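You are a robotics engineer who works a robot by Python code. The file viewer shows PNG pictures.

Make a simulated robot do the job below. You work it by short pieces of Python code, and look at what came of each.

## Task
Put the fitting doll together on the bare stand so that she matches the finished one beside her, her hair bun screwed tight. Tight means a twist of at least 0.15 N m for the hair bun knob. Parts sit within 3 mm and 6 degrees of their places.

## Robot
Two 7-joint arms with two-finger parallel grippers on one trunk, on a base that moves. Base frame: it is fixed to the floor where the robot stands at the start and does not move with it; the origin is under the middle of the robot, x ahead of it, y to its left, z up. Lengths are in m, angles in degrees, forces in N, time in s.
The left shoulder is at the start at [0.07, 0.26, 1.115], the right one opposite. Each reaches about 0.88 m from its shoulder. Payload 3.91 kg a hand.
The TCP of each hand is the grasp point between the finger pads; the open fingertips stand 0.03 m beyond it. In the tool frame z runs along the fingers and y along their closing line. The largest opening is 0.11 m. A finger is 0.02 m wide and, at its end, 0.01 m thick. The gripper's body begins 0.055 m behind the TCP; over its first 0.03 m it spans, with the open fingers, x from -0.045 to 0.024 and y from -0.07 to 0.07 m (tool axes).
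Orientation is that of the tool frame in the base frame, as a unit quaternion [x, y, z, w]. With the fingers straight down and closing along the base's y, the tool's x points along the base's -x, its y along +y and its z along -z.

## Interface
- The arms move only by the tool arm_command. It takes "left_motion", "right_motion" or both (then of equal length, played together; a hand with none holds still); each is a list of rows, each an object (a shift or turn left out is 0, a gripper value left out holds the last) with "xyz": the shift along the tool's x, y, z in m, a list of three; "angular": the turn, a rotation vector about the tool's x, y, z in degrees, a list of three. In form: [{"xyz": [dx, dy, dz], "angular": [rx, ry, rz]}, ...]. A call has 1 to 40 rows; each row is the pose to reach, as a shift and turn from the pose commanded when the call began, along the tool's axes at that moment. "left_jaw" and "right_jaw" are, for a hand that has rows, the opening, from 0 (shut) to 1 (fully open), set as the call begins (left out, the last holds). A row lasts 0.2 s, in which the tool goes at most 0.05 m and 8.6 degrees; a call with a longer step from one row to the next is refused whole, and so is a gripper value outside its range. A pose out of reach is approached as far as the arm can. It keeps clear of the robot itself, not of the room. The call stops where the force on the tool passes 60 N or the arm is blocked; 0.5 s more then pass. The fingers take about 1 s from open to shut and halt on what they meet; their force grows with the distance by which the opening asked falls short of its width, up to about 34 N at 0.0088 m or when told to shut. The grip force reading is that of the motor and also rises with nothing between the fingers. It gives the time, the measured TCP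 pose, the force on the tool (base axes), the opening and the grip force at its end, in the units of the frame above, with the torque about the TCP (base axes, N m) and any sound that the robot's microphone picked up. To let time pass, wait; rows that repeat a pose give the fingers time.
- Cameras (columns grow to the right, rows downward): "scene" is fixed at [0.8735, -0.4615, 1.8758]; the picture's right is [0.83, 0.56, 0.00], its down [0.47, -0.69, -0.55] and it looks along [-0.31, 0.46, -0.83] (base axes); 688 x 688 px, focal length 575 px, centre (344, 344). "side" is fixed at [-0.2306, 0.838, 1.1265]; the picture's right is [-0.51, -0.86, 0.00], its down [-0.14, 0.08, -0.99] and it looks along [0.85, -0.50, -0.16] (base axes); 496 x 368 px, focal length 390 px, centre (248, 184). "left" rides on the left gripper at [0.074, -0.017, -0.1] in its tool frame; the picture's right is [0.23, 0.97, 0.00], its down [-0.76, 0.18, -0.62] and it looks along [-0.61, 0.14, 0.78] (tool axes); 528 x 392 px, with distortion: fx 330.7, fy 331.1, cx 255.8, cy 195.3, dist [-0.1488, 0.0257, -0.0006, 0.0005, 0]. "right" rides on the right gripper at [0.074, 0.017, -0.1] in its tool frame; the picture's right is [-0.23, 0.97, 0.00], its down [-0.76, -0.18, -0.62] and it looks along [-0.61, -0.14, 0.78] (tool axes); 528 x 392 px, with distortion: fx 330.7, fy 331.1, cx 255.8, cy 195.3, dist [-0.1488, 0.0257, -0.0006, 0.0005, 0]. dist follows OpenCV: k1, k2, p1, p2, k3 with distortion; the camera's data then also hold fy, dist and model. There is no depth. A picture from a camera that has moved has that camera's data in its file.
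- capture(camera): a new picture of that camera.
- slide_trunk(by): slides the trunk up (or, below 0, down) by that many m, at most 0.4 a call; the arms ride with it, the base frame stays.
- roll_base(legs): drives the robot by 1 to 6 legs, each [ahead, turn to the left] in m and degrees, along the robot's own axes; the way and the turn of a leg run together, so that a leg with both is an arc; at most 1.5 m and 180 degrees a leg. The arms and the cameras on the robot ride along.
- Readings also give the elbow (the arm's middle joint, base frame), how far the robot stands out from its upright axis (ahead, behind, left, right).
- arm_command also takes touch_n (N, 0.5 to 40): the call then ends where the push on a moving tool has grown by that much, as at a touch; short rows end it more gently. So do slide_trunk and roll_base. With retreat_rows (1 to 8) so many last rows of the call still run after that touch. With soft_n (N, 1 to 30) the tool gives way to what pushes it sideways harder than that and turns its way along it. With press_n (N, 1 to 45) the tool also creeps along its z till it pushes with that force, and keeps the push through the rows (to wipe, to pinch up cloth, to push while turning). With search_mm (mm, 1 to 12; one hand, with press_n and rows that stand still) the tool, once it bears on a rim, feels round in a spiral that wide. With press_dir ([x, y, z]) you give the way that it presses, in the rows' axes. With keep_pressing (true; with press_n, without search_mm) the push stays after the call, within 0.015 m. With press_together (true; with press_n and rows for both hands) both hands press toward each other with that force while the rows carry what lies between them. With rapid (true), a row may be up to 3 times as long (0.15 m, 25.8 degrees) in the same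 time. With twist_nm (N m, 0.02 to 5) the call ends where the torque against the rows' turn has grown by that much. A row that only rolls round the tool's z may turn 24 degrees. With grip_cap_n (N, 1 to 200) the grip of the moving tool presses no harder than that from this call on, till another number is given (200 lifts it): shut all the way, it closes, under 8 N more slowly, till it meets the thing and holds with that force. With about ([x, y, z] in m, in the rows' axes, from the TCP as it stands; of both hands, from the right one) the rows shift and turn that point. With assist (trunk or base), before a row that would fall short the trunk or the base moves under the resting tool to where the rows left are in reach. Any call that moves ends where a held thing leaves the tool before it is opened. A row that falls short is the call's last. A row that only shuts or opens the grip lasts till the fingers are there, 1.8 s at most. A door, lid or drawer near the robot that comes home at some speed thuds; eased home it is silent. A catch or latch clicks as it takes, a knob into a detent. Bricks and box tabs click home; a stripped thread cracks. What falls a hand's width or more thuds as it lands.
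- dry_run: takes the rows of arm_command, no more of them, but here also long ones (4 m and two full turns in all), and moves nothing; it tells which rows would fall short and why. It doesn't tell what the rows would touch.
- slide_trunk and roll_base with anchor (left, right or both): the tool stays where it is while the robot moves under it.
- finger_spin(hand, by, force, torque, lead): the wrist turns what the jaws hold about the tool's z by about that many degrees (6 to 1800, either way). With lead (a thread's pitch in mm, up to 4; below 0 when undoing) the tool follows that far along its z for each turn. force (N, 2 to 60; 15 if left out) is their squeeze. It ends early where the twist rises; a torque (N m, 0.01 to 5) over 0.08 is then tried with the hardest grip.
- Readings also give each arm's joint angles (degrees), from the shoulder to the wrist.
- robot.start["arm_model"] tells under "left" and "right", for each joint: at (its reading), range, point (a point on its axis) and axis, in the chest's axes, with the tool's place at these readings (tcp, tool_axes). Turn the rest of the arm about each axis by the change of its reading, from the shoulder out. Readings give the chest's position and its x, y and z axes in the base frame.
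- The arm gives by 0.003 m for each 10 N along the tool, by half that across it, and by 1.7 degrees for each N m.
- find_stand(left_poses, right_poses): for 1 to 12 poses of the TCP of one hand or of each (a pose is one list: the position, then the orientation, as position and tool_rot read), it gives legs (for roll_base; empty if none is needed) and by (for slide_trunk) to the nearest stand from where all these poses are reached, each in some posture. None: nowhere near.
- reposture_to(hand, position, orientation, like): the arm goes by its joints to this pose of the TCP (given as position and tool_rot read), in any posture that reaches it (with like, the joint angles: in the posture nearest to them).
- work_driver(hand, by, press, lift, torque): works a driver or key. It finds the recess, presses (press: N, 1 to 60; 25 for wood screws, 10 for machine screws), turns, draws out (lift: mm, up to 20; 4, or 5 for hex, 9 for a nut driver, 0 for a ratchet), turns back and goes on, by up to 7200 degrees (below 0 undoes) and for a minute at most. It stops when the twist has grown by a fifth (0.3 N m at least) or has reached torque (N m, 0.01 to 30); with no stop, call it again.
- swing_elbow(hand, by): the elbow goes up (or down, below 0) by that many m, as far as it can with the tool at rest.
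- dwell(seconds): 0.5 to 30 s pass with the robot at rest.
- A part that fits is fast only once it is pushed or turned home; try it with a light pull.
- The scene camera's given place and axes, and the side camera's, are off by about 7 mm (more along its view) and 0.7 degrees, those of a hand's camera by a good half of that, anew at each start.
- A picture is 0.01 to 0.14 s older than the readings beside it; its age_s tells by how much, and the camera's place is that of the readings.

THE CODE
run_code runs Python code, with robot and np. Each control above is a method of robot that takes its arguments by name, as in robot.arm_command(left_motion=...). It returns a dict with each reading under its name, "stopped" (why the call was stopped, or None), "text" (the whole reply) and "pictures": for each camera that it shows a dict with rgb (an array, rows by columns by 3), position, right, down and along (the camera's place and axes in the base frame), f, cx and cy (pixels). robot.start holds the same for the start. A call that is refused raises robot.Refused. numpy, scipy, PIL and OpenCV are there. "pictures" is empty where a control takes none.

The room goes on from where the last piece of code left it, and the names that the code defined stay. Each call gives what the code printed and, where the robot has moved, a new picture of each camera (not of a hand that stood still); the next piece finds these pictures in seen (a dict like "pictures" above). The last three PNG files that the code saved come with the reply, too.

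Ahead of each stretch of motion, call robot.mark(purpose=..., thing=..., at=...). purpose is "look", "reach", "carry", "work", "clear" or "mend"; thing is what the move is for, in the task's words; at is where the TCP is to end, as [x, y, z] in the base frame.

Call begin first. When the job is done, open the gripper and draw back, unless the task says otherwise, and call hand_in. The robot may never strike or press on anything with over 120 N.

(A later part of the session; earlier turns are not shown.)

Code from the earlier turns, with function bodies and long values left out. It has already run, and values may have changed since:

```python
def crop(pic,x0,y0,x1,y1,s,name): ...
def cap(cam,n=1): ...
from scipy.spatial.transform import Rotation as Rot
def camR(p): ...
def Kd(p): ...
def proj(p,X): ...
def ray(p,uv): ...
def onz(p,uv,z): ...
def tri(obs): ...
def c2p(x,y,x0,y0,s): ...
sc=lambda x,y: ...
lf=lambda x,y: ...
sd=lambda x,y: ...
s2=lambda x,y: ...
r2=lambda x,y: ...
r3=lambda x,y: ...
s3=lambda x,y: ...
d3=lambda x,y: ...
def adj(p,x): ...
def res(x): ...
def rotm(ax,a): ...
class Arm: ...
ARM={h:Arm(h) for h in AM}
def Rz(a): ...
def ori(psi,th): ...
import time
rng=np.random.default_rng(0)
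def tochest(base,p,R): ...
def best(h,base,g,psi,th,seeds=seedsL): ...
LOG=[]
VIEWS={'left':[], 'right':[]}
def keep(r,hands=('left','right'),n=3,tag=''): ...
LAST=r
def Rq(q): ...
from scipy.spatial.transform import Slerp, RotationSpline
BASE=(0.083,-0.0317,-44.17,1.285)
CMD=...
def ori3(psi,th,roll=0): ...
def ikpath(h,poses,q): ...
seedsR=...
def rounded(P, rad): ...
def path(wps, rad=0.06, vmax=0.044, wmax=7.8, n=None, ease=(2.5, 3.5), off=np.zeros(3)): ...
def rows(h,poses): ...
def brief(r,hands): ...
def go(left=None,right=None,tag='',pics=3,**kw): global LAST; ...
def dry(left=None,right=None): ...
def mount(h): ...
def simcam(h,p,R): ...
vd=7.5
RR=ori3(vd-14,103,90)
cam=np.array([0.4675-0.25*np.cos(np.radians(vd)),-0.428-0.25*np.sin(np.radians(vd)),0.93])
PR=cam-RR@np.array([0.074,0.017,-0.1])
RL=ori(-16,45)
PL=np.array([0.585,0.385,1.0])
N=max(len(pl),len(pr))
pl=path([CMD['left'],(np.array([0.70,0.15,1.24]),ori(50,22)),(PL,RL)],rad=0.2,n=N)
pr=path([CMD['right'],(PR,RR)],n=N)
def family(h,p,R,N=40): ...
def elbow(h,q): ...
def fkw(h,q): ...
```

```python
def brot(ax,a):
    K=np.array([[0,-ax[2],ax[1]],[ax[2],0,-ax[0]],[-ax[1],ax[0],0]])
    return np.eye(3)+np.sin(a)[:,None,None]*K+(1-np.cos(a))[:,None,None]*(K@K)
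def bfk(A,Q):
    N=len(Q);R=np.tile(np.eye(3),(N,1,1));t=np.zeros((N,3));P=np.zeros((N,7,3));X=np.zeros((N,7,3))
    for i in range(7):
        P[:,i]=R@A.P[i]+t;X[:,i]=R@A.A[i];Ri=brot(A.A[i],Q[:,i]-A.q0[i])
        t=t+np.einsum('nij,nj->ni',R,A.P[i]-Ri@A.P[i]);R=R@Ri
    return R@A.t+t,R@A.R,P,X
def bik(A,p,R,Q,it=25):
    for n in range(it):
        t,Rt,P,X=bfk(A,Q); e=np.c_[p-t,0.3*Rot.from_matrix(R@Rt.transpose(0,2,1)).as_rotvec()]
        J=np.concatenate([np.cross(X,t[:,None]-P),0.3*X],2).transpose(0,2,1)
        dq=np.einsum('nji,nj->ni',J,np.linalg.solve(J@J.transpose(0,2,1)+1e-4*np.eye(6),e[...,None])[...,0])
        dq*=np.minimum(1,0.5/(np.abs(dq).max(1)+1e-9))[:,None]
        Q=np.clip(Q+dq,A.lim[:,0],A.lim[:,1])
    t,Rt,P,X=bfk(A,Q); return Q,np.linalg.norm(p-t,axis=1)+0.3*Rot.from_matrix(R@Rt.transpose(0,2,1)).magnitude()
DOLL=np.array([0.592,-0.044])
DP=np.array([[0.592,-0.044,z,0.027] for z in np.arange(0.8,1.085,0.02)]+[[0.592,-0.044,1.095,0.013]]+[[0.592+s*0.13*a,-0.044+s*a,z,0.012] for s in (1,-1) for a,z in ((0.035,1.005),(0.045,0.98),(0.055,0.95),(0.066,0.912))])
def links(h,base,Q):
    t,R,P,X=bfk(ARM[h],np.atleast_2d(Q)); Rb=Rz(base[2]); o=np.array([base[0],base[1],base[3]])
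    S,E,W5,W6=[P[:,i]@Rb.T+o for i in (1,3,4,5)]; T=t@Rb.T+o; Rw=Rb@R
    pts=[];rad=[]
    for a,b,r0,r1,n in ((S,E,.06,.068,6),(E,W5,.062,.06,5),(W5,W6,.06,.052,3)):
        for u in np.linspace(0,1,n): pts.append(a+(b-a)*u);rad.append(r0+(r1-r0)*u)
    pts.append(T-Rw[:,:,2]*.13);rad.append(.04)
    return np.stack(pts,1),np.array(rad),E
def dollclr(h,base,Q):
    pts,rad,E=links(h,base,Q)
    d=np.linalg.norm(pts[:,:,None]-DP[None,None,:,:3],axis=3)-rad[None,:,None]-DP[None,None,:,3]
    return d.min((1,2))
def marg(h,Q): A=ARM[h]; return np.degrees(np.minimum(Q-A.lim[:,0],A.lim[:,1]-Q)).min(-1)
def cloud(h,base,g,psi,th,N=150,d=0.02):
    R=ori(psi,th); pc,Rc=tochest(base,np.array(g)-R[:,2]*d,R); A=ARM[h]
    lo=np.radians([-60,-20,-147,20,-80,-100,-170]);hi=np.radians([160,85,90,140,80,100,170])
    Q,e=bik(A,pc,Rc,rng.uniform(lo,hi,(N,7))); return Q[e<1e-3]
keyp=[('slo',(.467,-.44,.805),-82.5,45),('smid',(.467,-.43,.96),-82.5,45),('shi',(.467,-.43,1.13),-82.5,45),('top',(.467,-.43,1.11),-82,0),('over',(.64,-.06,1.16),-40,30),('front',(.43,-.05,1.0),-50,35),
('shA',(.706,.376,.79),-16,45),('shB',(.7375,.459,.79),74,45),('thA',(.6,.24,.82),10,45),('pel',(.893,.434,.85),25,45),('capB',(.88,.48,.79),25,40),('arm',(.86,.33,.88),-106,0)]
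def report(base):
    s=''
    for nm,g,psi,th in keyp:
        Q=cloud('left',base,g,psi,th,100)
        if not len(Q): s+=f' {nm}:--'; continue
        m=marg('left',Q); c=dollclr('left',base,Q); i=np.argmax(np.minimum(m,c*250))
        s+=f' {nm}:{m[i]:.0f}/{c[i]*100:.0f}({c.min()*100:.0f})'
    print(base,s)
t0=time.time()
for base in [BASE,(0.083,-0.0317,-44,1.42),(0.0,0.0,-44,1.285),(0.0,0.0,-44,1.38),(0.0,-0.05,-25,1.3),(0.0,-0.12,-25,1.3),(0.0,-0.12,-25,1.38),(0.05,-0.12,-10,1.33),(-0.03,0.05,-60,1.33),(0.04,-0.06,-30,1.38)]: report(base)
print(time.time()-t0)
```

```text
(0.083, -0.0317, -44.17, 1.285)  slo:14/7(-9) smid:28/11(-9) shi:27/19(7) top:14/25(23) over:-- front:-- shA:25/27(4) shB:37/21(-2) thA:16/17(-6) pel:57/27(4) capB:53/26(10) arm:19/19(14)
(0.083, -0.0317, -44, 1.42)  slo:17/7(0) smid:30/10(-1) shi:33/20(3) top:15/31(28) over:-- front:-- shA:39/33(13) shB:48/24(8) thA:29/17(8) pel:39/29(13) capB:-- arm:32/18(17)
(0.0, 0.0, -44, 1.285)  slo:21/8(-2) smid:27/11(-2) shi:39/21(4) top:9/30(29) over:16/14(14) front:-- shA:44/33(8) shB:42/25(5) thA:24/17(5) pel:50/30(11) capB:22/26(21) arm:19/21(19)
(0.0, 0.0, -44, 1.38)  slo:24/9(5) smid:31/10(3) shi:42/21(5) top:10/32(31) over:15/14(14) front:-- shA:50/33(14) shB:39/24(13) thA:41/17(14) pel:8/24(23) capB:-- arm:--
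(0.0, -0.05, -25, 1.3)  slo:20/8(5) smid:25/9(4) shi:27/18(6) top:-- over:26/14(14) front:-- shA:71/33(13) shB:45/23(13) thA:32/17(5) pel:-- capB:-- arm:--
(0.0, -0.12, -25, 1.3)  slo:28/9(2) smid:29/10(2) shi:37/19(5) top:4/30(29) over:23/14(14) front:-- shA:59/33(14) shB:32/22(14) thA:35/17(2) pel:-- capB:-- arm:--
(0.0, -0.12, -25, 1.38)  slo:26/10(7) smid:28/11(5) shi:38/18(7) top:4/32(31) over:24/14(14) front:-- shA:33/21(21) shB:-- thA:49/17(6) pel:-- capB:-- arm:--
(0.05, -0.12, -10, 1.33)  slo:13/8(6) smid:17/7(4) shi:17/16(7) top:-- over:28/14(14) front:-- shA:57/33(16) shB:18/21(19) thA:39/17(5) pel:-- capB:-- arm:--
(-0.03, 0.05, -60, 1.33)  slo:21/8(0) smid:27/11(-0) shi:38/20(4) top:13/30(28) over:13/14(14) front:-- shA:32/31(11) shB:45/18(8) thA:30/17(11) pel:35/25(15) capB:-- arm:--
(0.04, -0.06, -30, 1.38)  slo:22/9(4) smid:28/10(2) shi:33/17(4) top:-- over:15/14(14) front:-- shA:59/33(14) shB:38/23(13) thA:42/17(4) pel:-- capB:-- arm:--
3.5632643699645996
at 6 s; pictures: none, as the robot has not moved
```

```python
def simpath(h,base,poses,q,k=0.0,it=4):
    A=ARM[h]; Q=[];E=[]
    for p,R in poses:
        pc,Rc=tochest(base,p,R); q,e=A.ik(pc,Rc,q,it=it+(12 if k else 0),k=k); Q.append(q);E.append(e)
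    return np.array(Q),np.array(E)
OFF=np.array([0,0,0.02])
def carry_wps(g,psi,th,tgt,psi2,th2,zo=1.17,xo=0.68):
    g=np.array(g);tgt=np.array(tgt)
    d=psi2-psi
    return [(g,ori(psi,th)),(g+[0,0,0.09],ori(psi,th)),(np.array([xo+0.02,0.10,zo]),ori(psi+d*0.42,th+(th2-th)*.42)),(np.array([xo-0.06,-0.17,zo]),ori(psi+d*.7,th+(th2-th)*.7)),(tgt+[0,0,0.05],ori(psi2,th2)),(tgt,ori(psi2,th2))]
def cyc(base,g,psi,th,tgt,psi2,th2,low,verbose=False):
    ps=path(carry_wps(g,psi,th,tgt,psi2,th2),rad=0.12,off=OFF); p,R=ps[-1]
    ps+= [(p-np.array([0,0,z]),R) for z in np.linspace(0,low,5)[1:]]
    Q=cloud('left',base,g,psi,th,60); 
    if not len(Q): return None
    m=marg('left',Q); o=np.argsort(-m)[:12:2]; bb=None
    for i in o:
        QQ,E=simpath('left',base,ps,Q[i]); sc_=(marg('left',QQ).min() if E.max()<2e-3 else -E.max()*100,dollclr('left',base,QQ).min())
        if bb is None or min(sc_[0],sc_[1]*300)>min(bb[0][0],bb[0][1]*300): bb=(sc_,QQ)
    if verbose:
        for q in bb[1][::3]: print(np.degrees(q).round(),links('left',base,q)[2][0].round(2),dollclr('left',base,q).round(2))
    return round(bb[0][0]),round(bb[0][1]*100),len(ps)
def arc(b,d,phi):
    a=np.radians(b[2]+phi/2); c=d*np.sinc(np.radians(phi)/2/np.pi); return (b[0]+c*np.cos(a),b[1]+c*np.sin(a),b[2]+phi)
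jobs=[((.706,.376,.79),-16,45,(.469,-.44,.94),-82.5,45,.135),((.7375,.459,.79),74,45,(.466,-.415,.94),-82.5,45,.135),((.6,.24,.82),0,45,(.469,-.44,.97),-82.5,45,.08),((.68,.53,.82),30,45,(.469,-.44,.97),-82.5,45,.13)]
t0=time.time()
for d,phi,z in [(0,0,1.4),(-.08,0,1.38),(-.08,10,1.38),(-.05,10,1.38),(-.08,0,1.3),(-.08,-12,1.38)]:
    b=arc(BASE,d,phi)+(z,); print(np.round(b,3),[cyc(b,*j) for j in jobs])
print(time.time()-t0)
b=arc(BASE,-.08,0)+(1.38,); cyc(b,*jobs[0],verbose=True)
```

```text
[  0.083  -0.032 -44.17    1.4  ] [(-33, -3, 33), (-4, 6, 34), (-16, 9, 30), (-39, 12, 35)]
[  0.026   0.024 -44.17    1.38 ] [(0, 2, 33), (0, 7, 34), (3, 2, 30), (0, 4, 35)]
[  0.021   0.019 -34.17    1.38 ] [(8, 5, 33), (0, 7, 34), (6, 5, 30), (0, 6, 35)]
[  0.044  -0.    -34.17    1.38 ] [(5, 3, 33), (0, 7, 34), (7, 5, 30), (0, 4, 35)]
[  0.026   0.024 -44.17    1.3  ] [(-32, -5, 33), (-6, 2, 34), (-27, 10, 30), (-30, 8, 35)]
[  0.032   0.03  -56.17    1.38 ] [(-35, 12, 33), (-3, 4, 34), (-27, 12, 30), (-32, 13, 35)]
10.260120391845703
[  18.   72. -120.   70.   48.  -23.  -59.] [0.52 0.39 1.24] [0.33]
[  30.   90. -117.   98.   41.  -24.  -76.] [0.52 0.43 1.35] [0.31]
[  38.  103. -103.  116.   21.  -23.  -87.] [0.49 0.46 1.42] [0.28]
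[ 43. 108. -80. 128.  -8. -24. -80.] [0.47 0.47 1.45] [0.23]
[ 45.  96. -53. 134. -42. -26. -64.] [0.52 0.43 1.4 ] [0.19]
[ 56.  69. -44. 134. -74. -31. -51.] [0.6  0.31 1.31] [0.14]
[ 60.  48. -50. 125. -80. -39. -53.] [0.62 0.18 1.26] [0.12]
[ 55.  33. -54. 112. -68. -47. -72.] [0.59 0.1  1.21] [0.08]
[ 51.  20. -60.  93. -47. -45. -99.] [0.54 0.04 1.16] [0.02]
[  48.   13.  -67.   77.  -31.  -39. -113.] [0.5  0.   1.14] [0.02]
[  45.   10.  -72.   65.  -19.  -31. -121.] [ 0.48 -0.    1.12] [0.03]
at 6 s; pictures: none, as the robot has not moved
```

```python
def bori(psi,th):
    a,b=np.radians(psi),np.radians(th)
    z=np.stack([np.sin(b)*np.cos(a),np.sin(b)*np.sin(a),-np.cos(b)],-1); x=np.stack([np.cos(b)*np.cos(a),np.cos(b)*np.sin(a),np.sin(b)],-1)
    return np.stack([x,np.cross(z,x),z],-1)
def bclr(Q,Rb,o):
    t,R,P,X=bfk(ARM['left'],Q)
    S,E,W5,W6=[np.einsum('nij,nj->ni',Rb,P[:,i])+o for i in (1,3,4,5)]
    pts=[];rad=[]
    for a,b,r0,r1,n in ((S,E,.06,.068,5),(E,W5,.062,.06,4),(W5,W6,.06,.052,2)):
        for u in np.linspace(0,1,n)[1:]: pts.append(a+(b-a)*u);rad.append(r0+(r1-r0)*u)
    pts=np.stack(pts,1);rad=np.array(rad); D=DP[[5,8,11,14,15,16,19,20,23]]
    return (np.linalg.norm(pts[:,:,None]-D[None,None,:,:3],axis=3)-rad[None,:,None]-D[None,None,:,3]).min((1,2))
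def evalpop(Xp,picks,zlo=0.805,zhi=0.98,verbose=False):
    # X: bx,by,head,z, j3 at stand, v1(x,y,z,psi,th), v2(x,y,z,psi,th)
    N=len(Xp);A=ARM['left'];Rb=brot((0,0,1),np.radians(Xp[:,2]));o=Xp[:,[0,1,3]]
    def step(W,Q,it=3):
        R=bori(W[:,3],W[:,4]);p=W[:,:3]-R[:,:,2]*.02
        return bik(A,np.einsum('nji,nj->ni',Rb,p-o),Rb.transpose(0,2,1)@R,Q,it)
    def score(Q,e): return np.minimum(marg('left',Q)/20,bclr(Q,Rb,o)/0.08)-e*30
    W0=np.tile([.468,-.43,zhi,-82.5,45],(N,1))
    j3=Xp[:,4]; Q=np.radians(np.c_[-j3*.8+5,np.full(N,10),j3,np.full(N,70),(-90-j3)*.6-25,np.full(N,-40),-180-j3*.9])
    Q0,e=step(W0,Q,12); S=[score(Q0,e)]
    def seg(Wa,Wb,Q,n):
        out=[]
        for u in np.linspace(0,1,n+1)[1:]:
            Q,e=step(Wa+(Wb-Wa)*u,Q,2); out.append(score(Q,e))
            if verbose: print((Wa+(Wb-Wa)*u)[0].round(2),np.degrees(Q[0]).round(),bclr(Q,Rb,o)[0].round(2),e[0].round(3))
        return Q,out
    Wl=W0.copy();Wl[:,2]=zlo; _,s_=seg(W0,Wl,Q0,3);S+=s_
    Q1,s_=seg(W0,Xp[:,5:10],Q0,6);S+=s_
    Q2,s_=seg(Xp[:,5:10],Xp[:,10:15],Q1,5);S+=s_
    for pk in picks:
        Wp=np.tile(pk,(N,1));Wu=Wp.copy();Wu[:,2]+=.12
        Q3,s_=seg(Xp[:,10:15],Wu,Q2,6);S+=s_
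        _,s_=seg(Wu,Wp,Q3,2);S+=s_
    S=np.array(S); return S.min(0)+0.05*np.minimum(S,1.5).mean(0)
def optimise(picks,lo,hi,gens=22,N=120,**kw):
    lo=np.array(lo,float);hi=np.array(hi,float);mu=(lo+hi)/2;C=np.diag(((hi-lo)/3.5)**2+1e-12);bb=(-9,None)
    for g in range(gens):
        Xp=np.clip(rng.multivariate_normal(mu,C,N),lo,hi); f=evalpop(Xp,picks,**kw); i=np.argsort(-f)[:N//6]
        if f[i[0]]>bb[0]: bb=(f[i[0]],Xp[i[0]])
        d=Xp[i]-mu; C=0.5*C+0.5*d.T@d/len(i); mu=Xp[i].mean(0)
    return bb
picks1=[(.706,.376,.79,-16,45),(.7375,.459,.79,74,45),(.6,.24,.82,10,40),(.68,.53,.82,40,45),(.825,.387,.79,20,45)]
lo=[-.06,-.15,-70,1.1,-140, .5,-.25,1.15,-90,0, .6,0.06,1.15,-40,0]; hi=[.12,.1,-10,1.42,-40, .75,-.13,1.25,-20,60, .85,.2,1.25,40,60]
t0=time.time(); bb=optimise(picks1,lo,hi); print(bb,time.time()-t0)
evalpop(bb[1][None],picks1[:2],verbose=True)
```

```text
(np.float64(0.8273816765939275), array([  -0.0003,   -0.0191,  -28.2451,    1.3403, -107.4828,    0.6294,   -0.1423,    1.199 ,  -66.3324,   40.0381,    0.8467,    0.1504,    1.1832,
        -29.5101,   44.1361])) 6.32790470123291
[  0.47  -0.43   0.92 -82.5   45.  ] [  72.    1. -107.   71.  -22.  -19.  -87.] 0.07 0.0
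[  0.47  -0.43   0.86 -82.5   45.  ] [  66.   -2. -110.   61.  -16.  -15.  -92.] 0.06 0.0
[  0.47  -0.43   0.8  -82.5   45.  ] [  59.   -7. -113.   47.  -10.   -9.  -96.] 0.08 0.0
[  0.49  -0.38   1.02 -79.81  44.17] [  82.   10. -101.   88.  -34.  -24.  -76.] 0.11 0.0
[  0.52  -0.33   1.05 -77.11  43.35] [  86.   18. -100.   97.  -39.  -24.  -71.] 0.12 0.0
[  0.55  -0.29   1.09 -74.42  42.52] [ 90.  25. -98. 103. -44. -22. -67.] 0.13 0.0
[  0.58  -0.24   1.13 -71.72  41.69] [ 95.  32. -97. 108. -48. -18. -63.] 0.14 0.0
[  0.6   -0.19   1.16 -69.03  40.87] [ 99.  39. -96. 110. -52. -14. -62.] 0.17 0.0
[  0.63  -0.14   1.2  -66.33  40.04] [104.  45. -95. 110. -56.  -8. -62.] 0.2 0.0
[  0.67  -0.08   1.2  -58.97  40.86] [104.  52. -95. 109. -56.  -8. -64.] 0.21 0.0
[  0.72  -0.03   1.19 -51.6   41.68] [104.  59. -96. 106. -55.  -9. -67.] 0.22 0.0
[  0.76   0.03   1.19 -44.24  42.5 ] [104.  63. -97. 101. -54.  -9. -70.] 0.25 0.0
[  0.8    0.09   1.19 -36.87  43.32] [103.  67. -97.  94. -53.  -8. -73.] 0.28 0.0
[  0.85   0.15   1.18 -29.51  44.14] [102.  68. -98.  84. -51.  -7. -76.] 0.31 0.0
[  0.82   0.19   1.14 -27.26  44.28] [  98.   75. -100.   91.  -45.  -10.  -76.] 0.3 0.0
[  0.8    0.23   1.09 -25.01  44.42] [  92.   81. -102.   95.  -37.  -13.  -77.] 0.3 0.0
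[  0.78   0.26   1.05 -22.76  44.57] [  86.   85. -105.   97.  -28.  -14.  -79.] 0.31 0.0
[  0.75   0.3    1.   -20.5   44.71] [  80.   88. -110.   97.  -16.  -14.  -81.] 0.32 0.0
[  0.73   0.34   0.96 -18.25  44.86] [  74.   89. -116.   95.   -3.  -13.  -82.] 0.34 0.0
[  0.71   0.38   0.91 -16.    45.  ] [  66.   87. -122.   91.   10.  -12.  -80.] 0.36 0.0
[  0.71   0.38   0.85 -16.    45.  ] [  59.   78. -128.   80.   22.  -12.  -74.] 0.34 0.0
[  0.71   0.38   0.79 -16.    45.  ] [  49.   68. -130.   67.   30.  -11.  -66.] 0.33 0.0
[  0.83   0.2    1.14 -12.26  44.28] [ 98.  73. -99.  93. -51. -23. -61.] 0.28 0.0
[ 0.81  0.25  1.09  4.99 44.42] [  94.   74. -102.   96.  -53.  -35.  -44.] 0.26 0.0
[ 0.79  0.3   1.05 22.24 44.57] [  89.   73. -104.   95.  -58.  -43.  -25.] 0.24 0.001
[ 0.77  0.36  1.   39.5  44.71] [  84.   69. -105.   87.  -64.  -46.   -6.] 0.24 0.0
[ 0.76  0.41  0.96 56.75 44.86] [  77.   65. -106.   75.  -68.  -43.    9.] 0.25 0.001
[ 0.74  0.46  0.91 74.   45.  ] [  70.   59. -106.   56.  -68.  -35.   16.] 0.28 0.001
[ 0.74  0.46  0.85 74.   45.  ] [  62.   52. -107.   44.  -59.  -30.   13.] 0.26 0.0
[ 0.74  0.46  0.79 74.   45.  ] [  53.   40. -107.   20.  -50.  -21.    6.] 0.22 0.003
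at 6 s; pictures: none, as the robot has not moved
```

```python
picks1=[(.706,.376,.79,-16,45),(.7375,.459,.79,74,45),(.6,.24,.82,10,40),(.68,.53,.82,40,45),(.825,.387,.79,20,45),(.845,.148,.79,0,45)]
picks2=[(.893,.434,.85,30,45),(.88,.48,.79,25,45),(.792,.433,.82,74,45),(.85,.463,.795,25,45)]
for d,phi in [(0,0),(0,15),(0,25),(-.04,16),(-.07,8),(-.07,16),(-.07,24),(-.1,16)]:
    b=arc(BASE,d,phi); lo[:3]=b; hi[:3]=b
    b1=optimise(picks1,lo,hi,gens=14,N=90); b2=optimise(picks2,lo,hi,gens=14,N=90,zlo=0.95,zhi=1.13)
    print(d,phi,np.round(b,3),round(b1[0],2),b1[1][3:].round(2),'|',round(b2[0],2),b2[1][3:5].round(2))
```

```text
0 0 [  0.083  -0.032 -44.17 ] 0.27 [  1.42 -40.     0.58  -0.23   1.17 -76.9   60.     0.85   0.06   1.16 -25.78  53.31] | 0.44 [   1.41 -100.45]
0 15 [  0.083  -0.032 -29.17 ] 0.65 [   1.41 -106.46    0.62   -0.25    1.21  -68.31   47.37    0.83    0.08    1.15  -31.75   53.59] | 0.79 [   1.37 -120.53]
0 25 [  0.083  -0.032 -19.17 ] -1.63 [   1.28 -111.84    0.54   -0.15    1.22  -38.2     9.25    0.82    0.08    1.24    8.65   13.48] | 0.57 [   1.35 -117.73]
-0.04 16 [  0.051  -0.008 -28.17 ] 0.63 [   1.37 -102.41    0.67   -0.13    1.22  -84.95   37.67    0.83    0.2     1.16  -33.67   53.15] | 0.72 [   1.35 -123.49]
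-0.07 8 [  0.03    0.013 -36.17 ] 0.79 [   1.4  -102.73    0.6    -0.21    1.15  -65.07   44.99    0.82    0.19    1.15  -13.9    51.87] | 0.68 [   1.35 -116.88]
-0.07 16 [  0.027   0.009 -28.17 ] 0.5 [   1.35 -104.19    0.53   -0.23    1.23  -88.05   55.25    0.7     0.13    1.16  -38.95   30.22] | 0.67 [   1.32 -126.33]
-0.07 24 [  0.024   0.005 -20.17 ] 0.22 [   1.24 -123.55    0.71   -0.18    1.24  -64.64   52.08    0.85    0.1     1.16  -28.44   44.1 ] | 0.45 [   1.28 -121.7 ]
-0.1 16 [  0.003   0.027 -28.17 ] 0.38 [   1.32 -116.83    0.57   -0.15    1.18  -65.05   47.1     0.79    0.12    1.16  -29.39   43.74] | 0.59 [   1.3  -126.62]
at 6 s; pictures: none, as the robot has not moved
```

```python
robot.mark(purpose='reach',thing='doll parts and bare stand',at=[0.69,-0.024,1.26])
r=robot.roll_base(legs=[[-0.06,10]]); print(r['stopped']); keep(r,tag='base2')
robot.mark(purpose='reach',thing='doll parts and bare stand',at=[0.69,-0.024,1.35])
r=robot.slide_trunk(by=0.09); print(r['text']); keep(r,tag='trunk2'); LAST=r
```

```text
None
time_s: 9.4
left_position: [0.6905, -0.0245, 1.3504]
left_tool_rot: [0.294, 0.956, 0.0, -0.001]
left_wrist_force: [-0.2, -1.0, 0.4]
left_ft_torque: [0.01, 0.02, -0.01]
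left_grip_width: 0.1099
left_gripper_force: 0.0
left_joint angles: [134.7, 29.7, -128.7, 81.7, -84.0, 39.0, 130.7]
left_elbow: [0.5439, 0.1746, 1.5993]
right_position: [0.2665, -0.215, 1.3885]
right_tool_rot: [0.294, 0.956, 0.0, 0.0]
right_wrist_force: [0.5, -0.8, -0.3]
right_ft_torque: [-0.03, -0.02, -0.02]
right_grip_width: 0.1099
right_gripper_force: 0.0
right_joint angles: [131.1, 10.5, -74.0, 122.8, -83.6, 45.9, -148.9]
right_elbow: [0.1569, -0.4404, 1.6291]
trunk travel left (down, up): [-0.885, 0.055]
robot x, y, heading: [0.0331, 0.0037, -34.0]
stands out: [0.613, 0.284, 0.512, 0.374]
chest position: [0.0361, 0.0053, 1.3743]
chest axes: [[0.8278, -0.561, -0.0006], [0.561, 0.8278, -0.0004], [0.0007, 0.0, 1.0]]
at 9 s; pictures: scene, right, left, side
```

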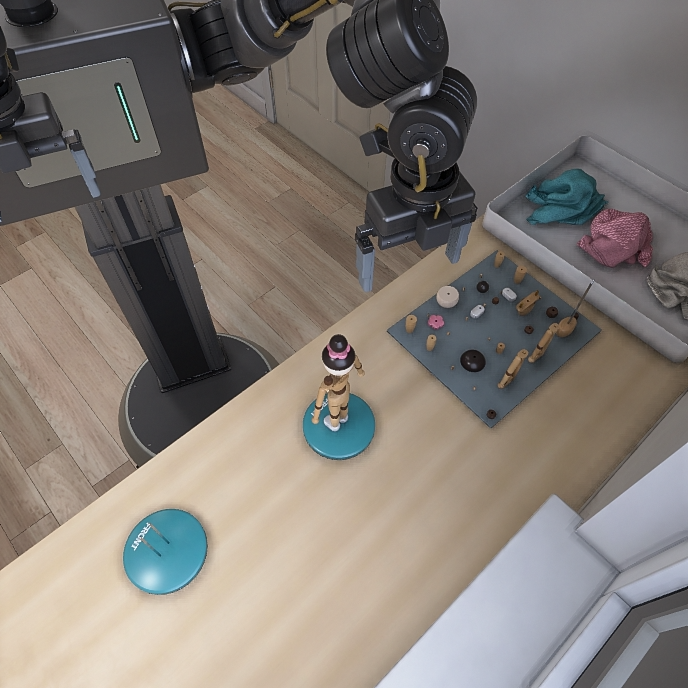

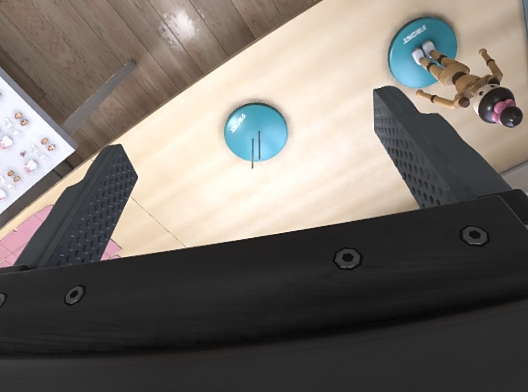

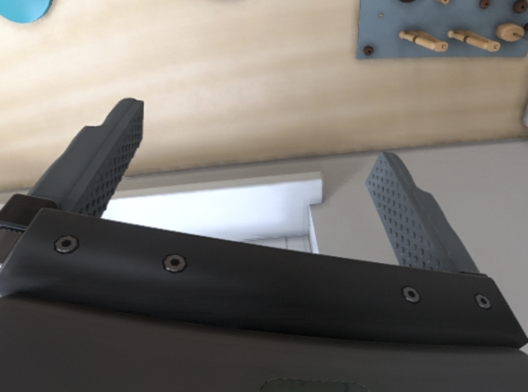

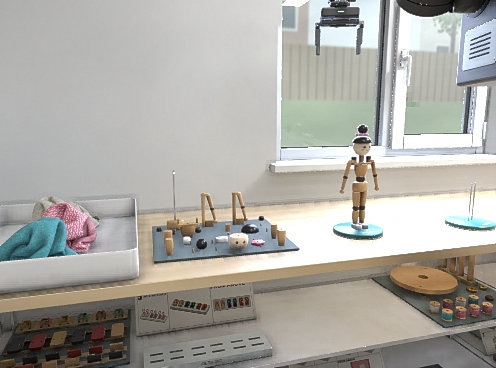

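```python
BASE=(0.0361,0.0053,-34.13,1.3743)
CMD={'left':(np.array([0.6905,-0.0245,1.3504]),ori(180-34.13,0)),'right':(np.array([0.2665,-0.215,1.3885]),ori(180-34.13,0))}
def bori3(W):
    R=bori(W[:,3],W[:,4]); return R@brot((0,0,1),np.radians(W[:,5]))
def viaopt(h,q0,W0,Wend,lo,hi,qend=None,gens=16,N=100,lenw=0.3,verbose=True):
    A=ARM[h];Rb=Rz(BASE[2]);o=np.array([BASE[0],BASE[1],BASE[3]])
    lo=np.array(lo,float);hi=np.array(hi,float);nv=len(lo)
    def ev(X,vb=False):
        n=len(X);Ws=[np.tile(W0,(n,1))]+[X[:,6*i:6*i+6] for i in range(nv)]+[np.tile(w,(n,1)) for w in Wend];Q=np.tile(q0,(n,1));S=[];L=0
        for a,b in zip(Ws[:-1],Ws[1:]):
            L=L+np.linalg.norm((b-a)[:,:3],axis=1)
            for u in np.linspace(0,1,9)[1:]:
                W=a+(b-a)*u;Q,e=bik(A,(W[:,:3]-o)@Rb,Rb.T@bori3(W),Q,2)
                s=marg(h,Q)/20+0.6*max(0,1-len(S)/4)
                if h=='left': s=np.minimum(s,dollclr(h,BASE,Q)/.08)
                S.append(s-e*30)
                if vb and len(S)%2==0: print(W[0].round(2),np.degrees(Q[0]).round(),links(h,BASE,Q)[2][0].round(2),e[0].round(3))
        S=np.array(S);f=np.minimum(S.min(0),1.2)+0.05*np.minimum(S,1.5).mean(0)-lenw*L
        if qend is not None: f-=np.linalg.norm(Q-qend,axis=1)*0.3
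        return f
    lo=lo.ravel();hi=hi.ravel();mu=(lo+hi)/2;C=np.diag(((hi-lo)/3.5)**2+1e-12);bb=(-1e9,None)
    for g in range(gens):
        X=np.clip(rng.multivariate_normal(mu,C,N),lo,hi);f=ev(X);i=np.argsort(-f)[:N//6]
        if f[i[0]]>bb[0]: bb=(f[i[0]],X[i[0]])
        d=X[i]-mu;C=.5*C+.5*d.T@d/len(i);mu=X[i].mean(0)
    ev(bb[1][None],verbose); print(bb[0],bb[1].reshape(-1,6).round(3)); return bb[1].reshape(-1,6)
qL=np.radians(LAST['left_joint angles']);qR=np.radians(LAST['right_joint angles'])
vL=viaopt('left',qL,[.6905,-.0245,1.3504,-34.13,0,-180],[[.65,.39,1.02,-16,45,0],[.692,.38,.81,-16,45,0]],[[.65,-.05,1.2,-40,10,-150],[.65,.1,1.1,-40,20,-80]],[[.85,.2,1.4,10,50,-60],[.85,.35,1.3,10,50,0]])
vR=viaopt('right',qR,[.2665,-.215,1.3885,-6.5,0,207.6],[[.321,-.398,.969,-6.5,103,90]],[[.25,-.45,1.1,-50,10,90],[.25,-.5,1.0,-40,50,60]],[[.55,-.15,1.45,30,90,220],[.45,-.25,1.3,30,110,160]],gens=25)
```

```text
[   0.69    0.01    1.32  -31.18   10.67 -162.78] [ 137.   41. -127.   99.  -76.   24.  128.] [0.55 0.25 1.58] 0.0
[   0.7     0.04    1.3   -28.23   21.33 -145.55] [ 140.   51. -128.  112.  -71.    9.  118.] [0.55 0.31 1.56] 0.0
[   0.7     0.07    1.27  -25.29   32.   -128.33] [ 141.   59. -131.  123.  -68.   -7.  105.] [0.54 0.36 1.53] 0.0
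[   0.7     0.1     1.25  -22.34   42.66 -111.11] [ 140.   68. -134.  131.  -66.  -25.   88.] [0.53 0.4  1.48] 0.0
[  0.7    0.12   1.23 -24.75  41.04 -91.86] [ 141.   75. -135.  130.  -65.  -24.   60.] [0.52 0.43 1.45] 0.0
[  0.7    0.15   1.22 -27.17  39.42 -72.62] [ 143.   82. -136.  129.  -66.  -21.   31.] [0.5  0.45 1.42] 0.0
[  0.7    0.17   1.2  -29.59  37.81 -53.38] [ 144.   88. -135.  127.  -67.  -19.    3.] [0.48 0.47 1.39] 0.0
[  0.7    0.19   1.18 -32.01  36.19 -34.13] [ 145.   93. -135.  124.  -70.  -16.  -26.] [0.47 0.49 1.36] 0.0
[  0.69   0.24   1.14 -28.    38.39 -25.6 ] [ 145.  108. -131.  125.  -72.  -22.  -44.] [0.42 0.51 1.29] 0.0
[  0.68   0.29   1.1  -24.    40.59 -17.07] [ 142.  121. -127.  122.  -70.  -26.  -65.] [0.35 0.51 1.23] 0.0
[  0.66   0.34   1.06 -20.    42.8   -8.53] [ 140.  132. -124.  118.  -65.  -27.  -89.] [0.29 0.5  1.18] 0.0
[  0.65   0.39   1.02 -16.    45.     0.  ] [ 139.  141. -123.  111.  -57.  -25. -111.] [0.24 0.49 1.15] 0.0
[  0.66   0.39   0.97 -16.    45.     0.  ] [ 144.  144. -129.  104.  -50.  -25. -122.] [0.25 0.47 1.12] 0.0
[  0.67   0.38   0.92 -16.    45.     0.  ] [ 149.  147. -135.   95.  -43.  -23. -132.] [0.25 0.45 1.1 ] 0.0
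[  0.68   0.38   0.86 -16.    45.     0.  ] [ 154.  147. -141.   84.  -37.  -19. -141.] [0.27 0.43 1.09] 0.013
[  0.69   0.38   0.81 -16.    45.     0.  ] [ 159.  147. -147.   72.  -31.  -13. -148.] [0.29 0.41 1.08] 0.017
-0.7233003953041397 [[   0.703    0.097    1.246  -22.337   42.664 -111.108]
 [   0.701    0.195    1.184  -32.006   36.186  -34.134]]
[  0.31  -0.22   1.37  -2.68  22.5  187.28] [ 129.   11.  -74.  133.  -80.   21. -164.] [ 0.16 -0.45  1.62] 0.0
[  0.36  -0.22   1.34   1.13  45.   166.95] [ 125.    9.  -79.  143.  -82.  -11. -172.] [ 0.19 -0.45  1.59] 0.028
[  0.4   -0.22   1.32   4.95  67.5  146.63] [ 120.    2.  -94.  144.  -84.  -50. -172.] [ 0.23 -0.42  1.56] 0.12
[  0.45  -0.22   1.3    8.77  90.   126.3 ] [ 137.  -20. -142.  137.  -42.  -93. -172.] [ 0.24 -0.27  1.61] 0.193
[  0.44  -0.23   1.3   13.18  82.34 109.93] [ 137.  -23. -147.  138.  -70.  -96. -172.] [ 0.25 -0.26  1.6 ] 0.131
[ 0.44 -0.24  1.3  17.59 74.67 93.55] [ 134.  -23. -147.  138.  -84. -103. -167.] [ 0.26 -0.26  1.59] 0.187
[ 0.43 -0.24  1.3  22.   67.01 77.17] [ 137.  -23. -147.  135.  -84. -115. -160.] [ 0.25 -0.25  1.61] 0.363
[ 0.43 -0.25  1.29 26.41 59.34 60.8 ] [ 137.  -23. -147.  130.  -84. -115. -154.] [ 0.25 -0.26  1.61] 0.506
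[ 0.4  -0.29  1.21 18.18 70.26 68.1 ] [ 122.  -23. -147.  139.  -84. -115. -172.] [ 0.29 -0.29  1.53] 0.411
[ 0.37 -0.32  1.13  9.95 81.17 75.4 ] [ 106.  -12. -147.  139.  -78. -113. -172.] [ 0.3  -0.37  1.45] 0.466
[ 0.35 -0.36  1.05  1.73 92.09 82.7 ] [  88.    1. -147.  130.  -66. -115. -172.] [ 0.26 -0.45  1.34] 0.5
[  0.32  -0.4    0.97  -6.5  103.    90.  ] [  64.   14. -141.  108.  -61. -115. -172.] [ 0.18 -0.49  1.19] 0.509
-15.838466546760177 [[  0.45   -0.222   1.3     8.765  90.    126.303]
 [  0.428  -0.251   1.293  26.406  59.344  60.796]]
at 9 s; pictures: none, as the robot has not moved
```

```python
for th in (75,90):
    psi=vd+16; R=ori3(psi,th,270); cam=np.array([0.4675-0.25*np.cos(np.radians(vd)),-0.428-0.25*np.sin(np.radians(vd)),0.96]); p=cam-R@np.array([0.074,0.017,-0.1])
    print(th,p,proj(simcam('right',p,R),[[.4675,-.428,z] for z in (0.797,0.85,0.92,0.96,1.0,1.095,1.15)]).round().tolist())
    vR=viaopt('right',qR,[.2665,-.215,1.3885,psi,0,psi+34.13+180],[[*p,psi,th,270]],[[.2,-.55,1.15,-30,0,200],[.2,-.6,1.0,-20,20,220]],[[.45,-.2,1.4,50,60,300],[.4,-.3,1.25,50,90,320]],gens=20)
Q=cloud('left',BASE,(.665,.385,1.0),-16,45,200); Q=Q[np.argsort(Q[:,0])]
for q in Q[::len(Q)//12]: print(np.degrees(q).round(),links('left',BASE,q)[2][0].round(2))
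```

```text
75 [ 0.3337 -0.4917  0.9177] [[165.0, 74.0], [221.0, 64.0], [310.0, 51.0], [368.0, 43.0], [429.0, 37.0], [582.0, 27.0], [704.0, 10.0]]
[  0.29  -0.29   1.36  20.28   1.78 253.11] [ 127.   19.  -82.  123.  -84.   39. -143.] [ 0.13 -0.49  1.6 ] 0.01
[  0.3   -0.37   1.33  17.06   3.55 268.59] [ 124.   27.  -90.  119.  -84.   31. -138.] [ 0.11 -0.53  1.57] 0.01
[  0.32  -0.44   1.3   13.84   5.33 284.06] [ 121.   33.  -97.  111.  -84.   24. -135.] [ 0.09 -0.56  1.54] 0.005
[  0.34  -0.52   1.26  10.61   7.1  299.54] [ 116.   36. -102.   99.  -83.   19. -132.] [ 0.08 -0.58  1.51] 0.0
[  0.34  -0.53   1.2    6.46  26.71 302.38] [ 105.   51.  -99.  114.  -64.   -1. -124.] [ 0.   -0.62  1.44] 0.0
[  0.34  -0.54   1.13   2.31  46.33 305.22] [  86.   63.  -98.  119.  -35.  -19. -136.] [-0.07 -0.63  1.36] 0.001
[  0.34  -0.55   1.07  -1.84  65.94 308.05] [  62.   65. -100.  114.   10.  -19. -161.] [-0.1  -0.61  1.28] 0.001
[  0.34  -0.56   1.    -5.99  85.55 310.89] [  42.   54.  -99.   95.   46.   -3. -168.] [-0.08 -0.58  1.19] 0.0
[  0.34  -0.54   0.98   1.38  82.91 300.67] [  45.   54. -104.   92.   43.    3. -172.] [-0.07 -0.58  1.19] 0.023
[  0.34  -0.52   0.96   8.75  80.28 290.44] [  50.   52. -113.   88.   43.    8. -172.] [-0.05 -0.59  1.2 ] 0.059
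[  0.33  -0.51   0.94  16.13  77.64 280.22] [  57.   48. -128.   83.   48.   12. -172.] [-0.02 -0.59  1.21] 0.085
[  0.33  -0.49   0.92  23.5   75.   270.  ] [  64.   40. -147.   76.   59.   12. -172.] [ 0.03 -0.58  1.22] 0.095
-3.070789081244365 [[  0.342  -0.515   1.265  10.615   7.101 299.543]
 [  0.338  -0.557   1.     -5.994  85.552 310.888]]
90 [ 0.3409 -0.4886  0.943 ] [[79.0, 110.0], [137.0, 94.0], [224.0, 71.0], [278.0, 58.0], [334.0, 47.0], [464.0, 24.0], [533.0, 14.0]]
[  0.25  -0.28   1.39  23.01   0.   248.02] [ 131.   20.  -78.  126.  -84.   47. -147.] [ 0.11 -0.49  1.62] 0.012
[  0.23  -0.34   1.39  22.53   0.   258.41] [ 134.   30.  -85.  127.  -84.   47. -148.] [ 0.06 -0.52  1.62] 0.022
[  0.22  -0.41   1.38  22.04   0.   268.8 ] [ 139.   37.  -96.  125.  -84.   45. -151.] [ 0.01 -0.54  1.61] 0.033
[  0.2   -0.47   1.38  21.56   0.   279.19] [ 145.   43. -110.  120.  -84.   43. -155.] [-0.03 -0.54  1.61] 0.04
[  0.2   -0.49   1.3   16.27  22.16 289.39] [ 136.   64. -109.  134.  -71.   23. -135.] [-0.12 -0.6   1.51] 0.0
[  0.2   -0.51   1.22  10.99  44.32 299.59] [ 121.   84. -114.  138.  -48.   -1. -139.] [-0.21 -0.6   1.4 ] 0.001
[  0.21  -0.53   1.14   5.7   66.48 309.8 ] [  99.   90. -134.  131.    5.   -5. -162.] [-0.24 -0.58  1.36] 0.002
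[  0.21  -0.55   1.06   0.42  88.64 320.  ] [  66.   67. -145.  109.   71.    7. -158.] [-0.13 -0.61  1.28] 0.002
[  0.24  -0.53   1.03   6.19  88.98 307.5 ] [  63.   59. -144.  101.   71.    8. -167.] [-0.08 -0.61  1.26] 0.0
[  0.28  -0.52   1.    11.96  89.32 295.  ] [  61.   52. -143.   91.   72.   11. -172.] [-0.04 -0.6   1.23] 0.009
[  0.31  -0.5    0.97  17.73  89.66 282.5 ] [  59.   44. -144.   78.   75.   12. -172.] [ 0.   -0.58  1.2 ] 0.034
[  0.34  -0.49   0.94  23.5   90.   270.  ] [  56.   34. -147.   62.   80.   13. -172.] [ 0.04 -0.56  1.17] 0.041
-1.4861152185386721 [[  0.2    -0.47    1.382  21.558   0.    279.189]
 [  0.209  -0.547   1.059   0.419  88.637 320.   ]]
[ -66.   54.   47.  112.  -25.  -19. -102.] [0.27 0.55 1.27]
[ -64.   53.   47.  112.  -27.  -20. -102.] [0.27 0.54 1.26]
[ -48.   43.   52.  111.  -46.  -23. -109.] [0.24 0.51 1.19]
[-34. 107. -59. 111.  48. -23. -76.] [0.5  0.45 1.44]
[ -18.   28.   71.  108.  -84.  -35. -121.] [0.28 0.4  1.07]
[ 10. 103. -87. 112.  32. -20. -81.] [0.44 0.5  1.43]
[  28.  104. -100.  112.   27.  -20.  -83.] [0.42 0.51 1.42]
[  52.  105. -115.  112.   18.  -19.  -86.] [0.39 0.53 1.41]
[  73.  109. -127.  113.    9.  -18.  -90.] [0.36 0.54 1.39]
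[100.  56. 132. 108.  81. -33. -66.] [0.58 0.35 1.39]
[121.  66. 131. 110.  62. -27. -71.] [0.54 0.41 1.43]
[147.  73. 120. 111.  48. -23. -76.] [0.5  0.45 1.44]
at 9 s; pictures: none, as the robot has not moved
```

```python
def jpath(h,qa,qb,n=12,show=True):
    out=[]
    for u in np.linspace(0,1,n+1):
        q=qa+(qb-qa)*u; p,R=fkw(h,q); out.append((p,R))
        if show: print(round(u,2),p.round(3),'z',R[:,2].round(2),'elbow',links(h,BASE,q)[2][0].round(2),dollclr(h,BASE,q).round(2))
    return out
pc,Rc=tochest(BASE,PR,RR); qRt,e=ARM['right'].ik(pc,Rc,np.radians([25,35,-80,105,30,-10,-65]),k=0); print(np.degrees(qRt).round(),e)
jr=jpath('right',qR,qRt)
RL=ori(-16,45); PL=np.array([0.665,0.385,1.0])-RL[:,2]*.02
pc,Rc=tochest(BASE,PL,RL); qLt,e=ARM['left'].ik(pc,Rc,np.radians([70,105,-125,112,9,-18,-90]),k=0); print(np.degrees(qLt).round(),e)
jl=jpath('left',qL,qLt)
for h,qa,qb in (('right',qR,qRt),('left',qL,qLt)):
    ps=jpath(h,qa,qb,36,False); Q,E=simpath(h,BASE,ps,qa); print(np.degrees(Q[::4]).round(),E.max())
    print(max(np.degrees(Rot.from_matrix(a[1].T@b[1]).magnitude()) for a,b in zip(ps[:-1],ps[1:])))
    dry(**{h:ps[1:]})
```

```text
[ 10.  36. -73.  94.  52.  16. -55.] 2.6403763826656186e-16
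0.0 [ 0.265 -0.214  1.389] z [ 0. -0. -1.] elbow [ 0.16 -0.44  1.63] [0.51]
0.08 [ 0.285 -0.179  1.365] z [-0.07  0.28 -0.96] elbow [ 0.18 -0.47  1.58] [0.47]
0.17 [ 0.305 -0.149  1.352] z [-0.12  0.55 -0.83] elbow [ 0.2  -0.5   1.52] [0.43]
0.25 [ 0.328 -0.127  1.348] z [-0.13  0.76 -0.63] elbow [ 0.2  -0.52  1.45] [0.4]
0.33 [ 0.356 -0.119  1.346] z [-0.09  0.92 -0.39] elbow [ 0.2  -0.53  1.39] [0.37]
0.42 [ 0.387 -0.127  1.34 ] z [ 0.01  0.99 -0.13] elbow [ 0.19 -0.54  1.32] [0.34]
0.5 [ 0.419 -0.149  1.324] z [0.15 0.98 0.1 ] elbow [ 0.16 -0.54  1.26] [0.31]
0.58 [ 0.445 -0.184  1.294] z [0.33 0.9  0.29] elbow [ 0.13 -0.54  1.21] [0.3]
0.67 [ 0.461 -0.228  1.247] z [0.52 0.75 0.4 ] elbow [ 0.09 -0.53  1.16] [0.3]
0.75 [ 0.46  -0.276  1.185] z [0.7  0.55 0.45] elbow [ 0.05 -0.51  1.12] [0.31]
0.83 [ 0.437 -0.322  1.113] z [0.84 0.33 0.42] elbow [-0.   -0.49  1.09] [0.33]
0.92 [ 0.391 -0.364  1.039] z [0.93 0.11 0.34] elbow [-0.06 -0.47  1.07] [0.37]
1.0 [ 0.321 -0.398  0.969] z [ 0.97 -0.11  0.22] elbow [-0.11 -0.45  1.06] [0.42]
[  70.  109. -125.  113.   10.  -18.  -89.] 4.116634798335686e-16
0.0 [ 0.69  -0.024  1.35 ] z [ 0.  0. -1.] elbow [0.54 0.18 1.6 ] [0.35]
0.08 [ 0.712 -0.012  1.292] z [-0.02 -0.08 -1.  ] elbow [0.57 0.2  1.56] [0.3]
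0.17 [0.727 0.001 1.234] z [-0.04 -0.16 -0.99] elbow [0.58 0.24 1.52] [0.25]
0.25 [0.734 0.018 1.18 ] z [-0.04 -0.25 -0.97] elbow [0.59 0.27 1.48] [0.22]
0.33 [0.735 0.038 1.131] z [-0.02 -0.34 -0.94] elbow [0.59 0.31 1.45] [0.19]
0.42 [0.733 0.062 1.089] z [ 0.02 -0.41 -0.91] elbow [0.58 0.34 1.42] [0.18]
0.5 [0.727 0.091 1.053] z [ 0.08 -0.47 -0.88] elbow [0.56 0.38 1.39] [0.18]
0.58 [0.72  0.127 1.025] z [ 0.16 -0.51 -0.85] elbow [0.54 0.41 1.37] [0.2]
0.67 [0.711 0.168 1.005] z [ 0.26 -0.51 -0.82] elbow [0.51 0.45 1.36] [0.23]
0.75 [0.7   0.216 0.993] z [ 0.37 -0.49 -0.79] elbow [0.48 0.48 1.35] [0.25]
0.83 [0.687 0.27  0.99 ] z [ 0.48 -0.42 -0.77] elbow [0.44 0.5  1.36] [0.29]
0.92 [0.671 0.328 0.997] z [ 0.59 -0.32 -0.74] elbow [0.4  0.52 1.37] [0.33]
1.0 [0.651 0.389 1.014] z [ 0.68 -0.19 -0.71] elbow [0.37 0.54 1.39] [0.38]
[[ 131.   10.  -74.  123.  -84.   46. -149.]
 [ 115.   13.  -71.  119.  -72.   42. -139.]
 [ 100.   14.  -67.  116.  -61.   38. -130.]
 [  84.   16.  -63.  113.  -51.   34. -121.]
 [  68.   18.  -58.  109.  -41.   31. -112.]
 [  53.   19.  -53.  106.  -31.   28. -104.]
 [  37.   20.  -47.  103.  -21.   25.  -97.]
 [  21.   21.  -40.  101.  -12.   24.  -90.]
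 [   5.   21.  -33.   99.   -3.   23.  -83.]
 [ -11.   21.  -25.   97.    5.   24.  -75.]] 1.858320541511891e-10
6.551065464417831
right hand would fall short: row 30, 31, 32, 33, 34, 35, 36 (row 30: joint 2, 5 at its end (1 is at the shoulder); short by 0.01 m and 108.0 degrees; another posture of the arm reaches the last pose; with assist the robot looks for a place from which the rows are in reach)
[[ 135.   30. -129.   82.  -84.   39.  131.]
 [ 129.   38. -131.   86.  -71.   34.  107.]
 [ 123.   46. -134.   89.  -58.   28.   84.]
 [ 118.   54. -138.   93.  -45.   22.   61.]
 [ 114.   61. -142.   96.  -33.   16.   37.]
 [ 111.   70. -146.   99.  -23.    9.   13.]
 [ 107.   80. -147.  103.  -16.    1.  -13.]
 [ 106.   92. -147.  106.  -12.   -6.  -41.]
 [ 104.  106. -142.  109.  -11.  -12.  -69.]
 [  97.  118. -134.  113.   -8.  -18.  -96.]] 5.294002735711758e-09
7.005902278888939
every row is in reach
at 9 s; pictures: scene, side
```

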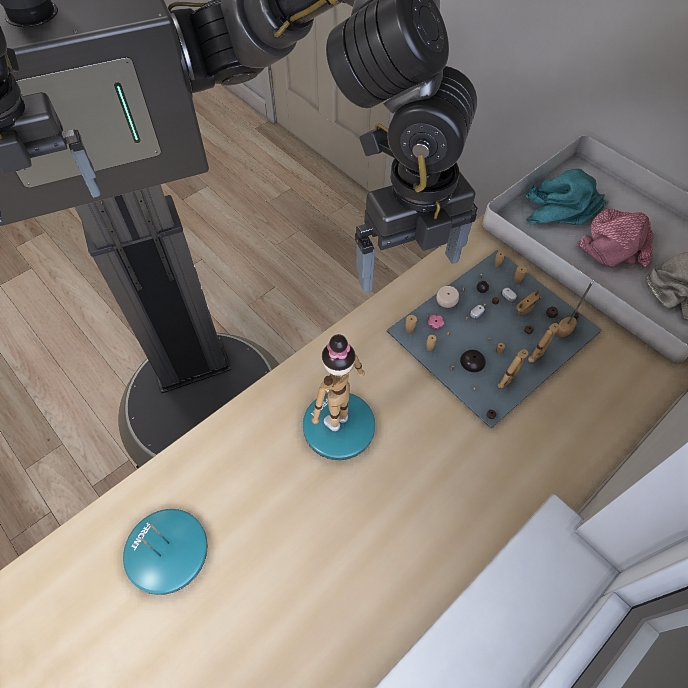

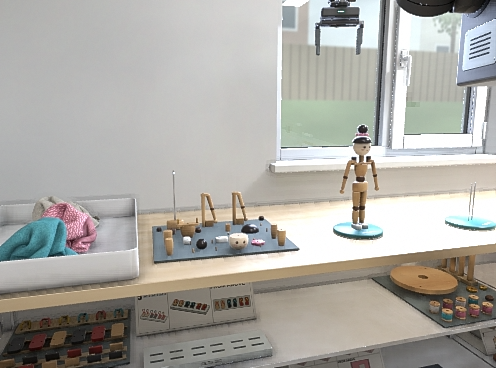

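```python
def rows(h,poses):
    p0,R0=CMD[h]; out=[]; prev=np.zeros(3)
    for p,R in poses:
        v=Rot.from_matrix(R0.T@R).as_rotvec(); a=np.linalg.norm(v)
        if a>1e-6:
            alt=v*(a-2*np.pi)/a
            if np.linalg.norm(alt-prev)<np.linalg.norm(v-prev): v=alt
        prev=v; out.append({'xyz':[float(x) for x in R0.T@(p-p0)],'angular':[float(x) for x in np.degrees(v)]})
    return out
def resample(dense,vmax=0.044,wmax=7.8,n=None,ease=(2.5,3.5)):
    T=np.array([d[0] for d in dense]);Rs=Rot.from_matrix([d[1] for d in dense])
    d=np.maximum(np.linalg.norm(np.diff(T,axis=0),axis=1)/vmax,np.degrees((Rs[:-1].inv()*Rs[1:]).magnitude())/wmax)
    s=np.r_[0,np.cumsum(d+1e-9)];S=s[-1]
    def prof(N):
        k=np.arange(N)+.5; return np.minimum(1,np.minimum((k+.3)/max(ease[0],1e-3),(N-k)/max(ease[1],1e-3)))
    N=1
    while prof(N).sum()<S: N+=1
    if n: N=max(N,n)
    v=prof(N);si=np.minimum(np.cumsum(v)/v.sum()*S,S)
    return list(zip(np.c_[[np.interp(si,s,T[:,k]) for k in range(3)]].T,Slerp(s,Rs)(si).as_matrix()))
def jdense(h,qa,qb,end,bump=np.zeros(3)):
    ps=jpath(h,qa,qb,100,False); d0=CMD[h][0]-ps[0][0]; d1=end[0]-ps[-1][0]
    r0=Rot.from_matrix(CMD[h][1]@ps[0][1].T).as_rotvec(); r1=Rot.from_matrix(end[1]@ps[-1][1].T).as_rotvec()
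    return [(p+d0*(1-u)+d1*u+np.array(bump)*np.sin(np.pi*u),Rot.from_rotvec(r0*(1-u)+r1*u).as_matrix()@R) for u,(p,R) in zip(np.linspace(0,1,101),ps)]
dl=jdense('left',qL,qLt,(PL,RL),[0.03,0.01,0.04]); dr=jdense('right',qR,qRt,(PR,RR),[-0.04,-0.03,-0.02])
N=max(len(resample(dl,wmax=7)),len(resample(dr,wmax=7))); pl=resample(dl,n=N); pr=resample(dr,n=N); print(N)
dry(pl,pr)
for h,ps,q in (('left',pl,qL),('right',pr,qR)):
    Q,E=simpath(h,BASE,ps,q); print(np.degrees(Q[-1]).round(),marg(h,Q[3:]).min(),E.max())
    rr=rows(h,ps); print(np.linalg.norm(np.diff([x['angular'] for x in rr],axis=0),axis=1).max())
```

```text
35
every row is in reach
[ 104.  121. -134.  113.  -14.  -18.  -98.] 0.0 1.2475471728471212e-08
7.662748530961476
[-10.  23. -29.  97.  10.  24. -73.] 11.05411459822634 2.8326799525232323e-10
6.99494540063502
at 9 s; pictures: scene, side
```

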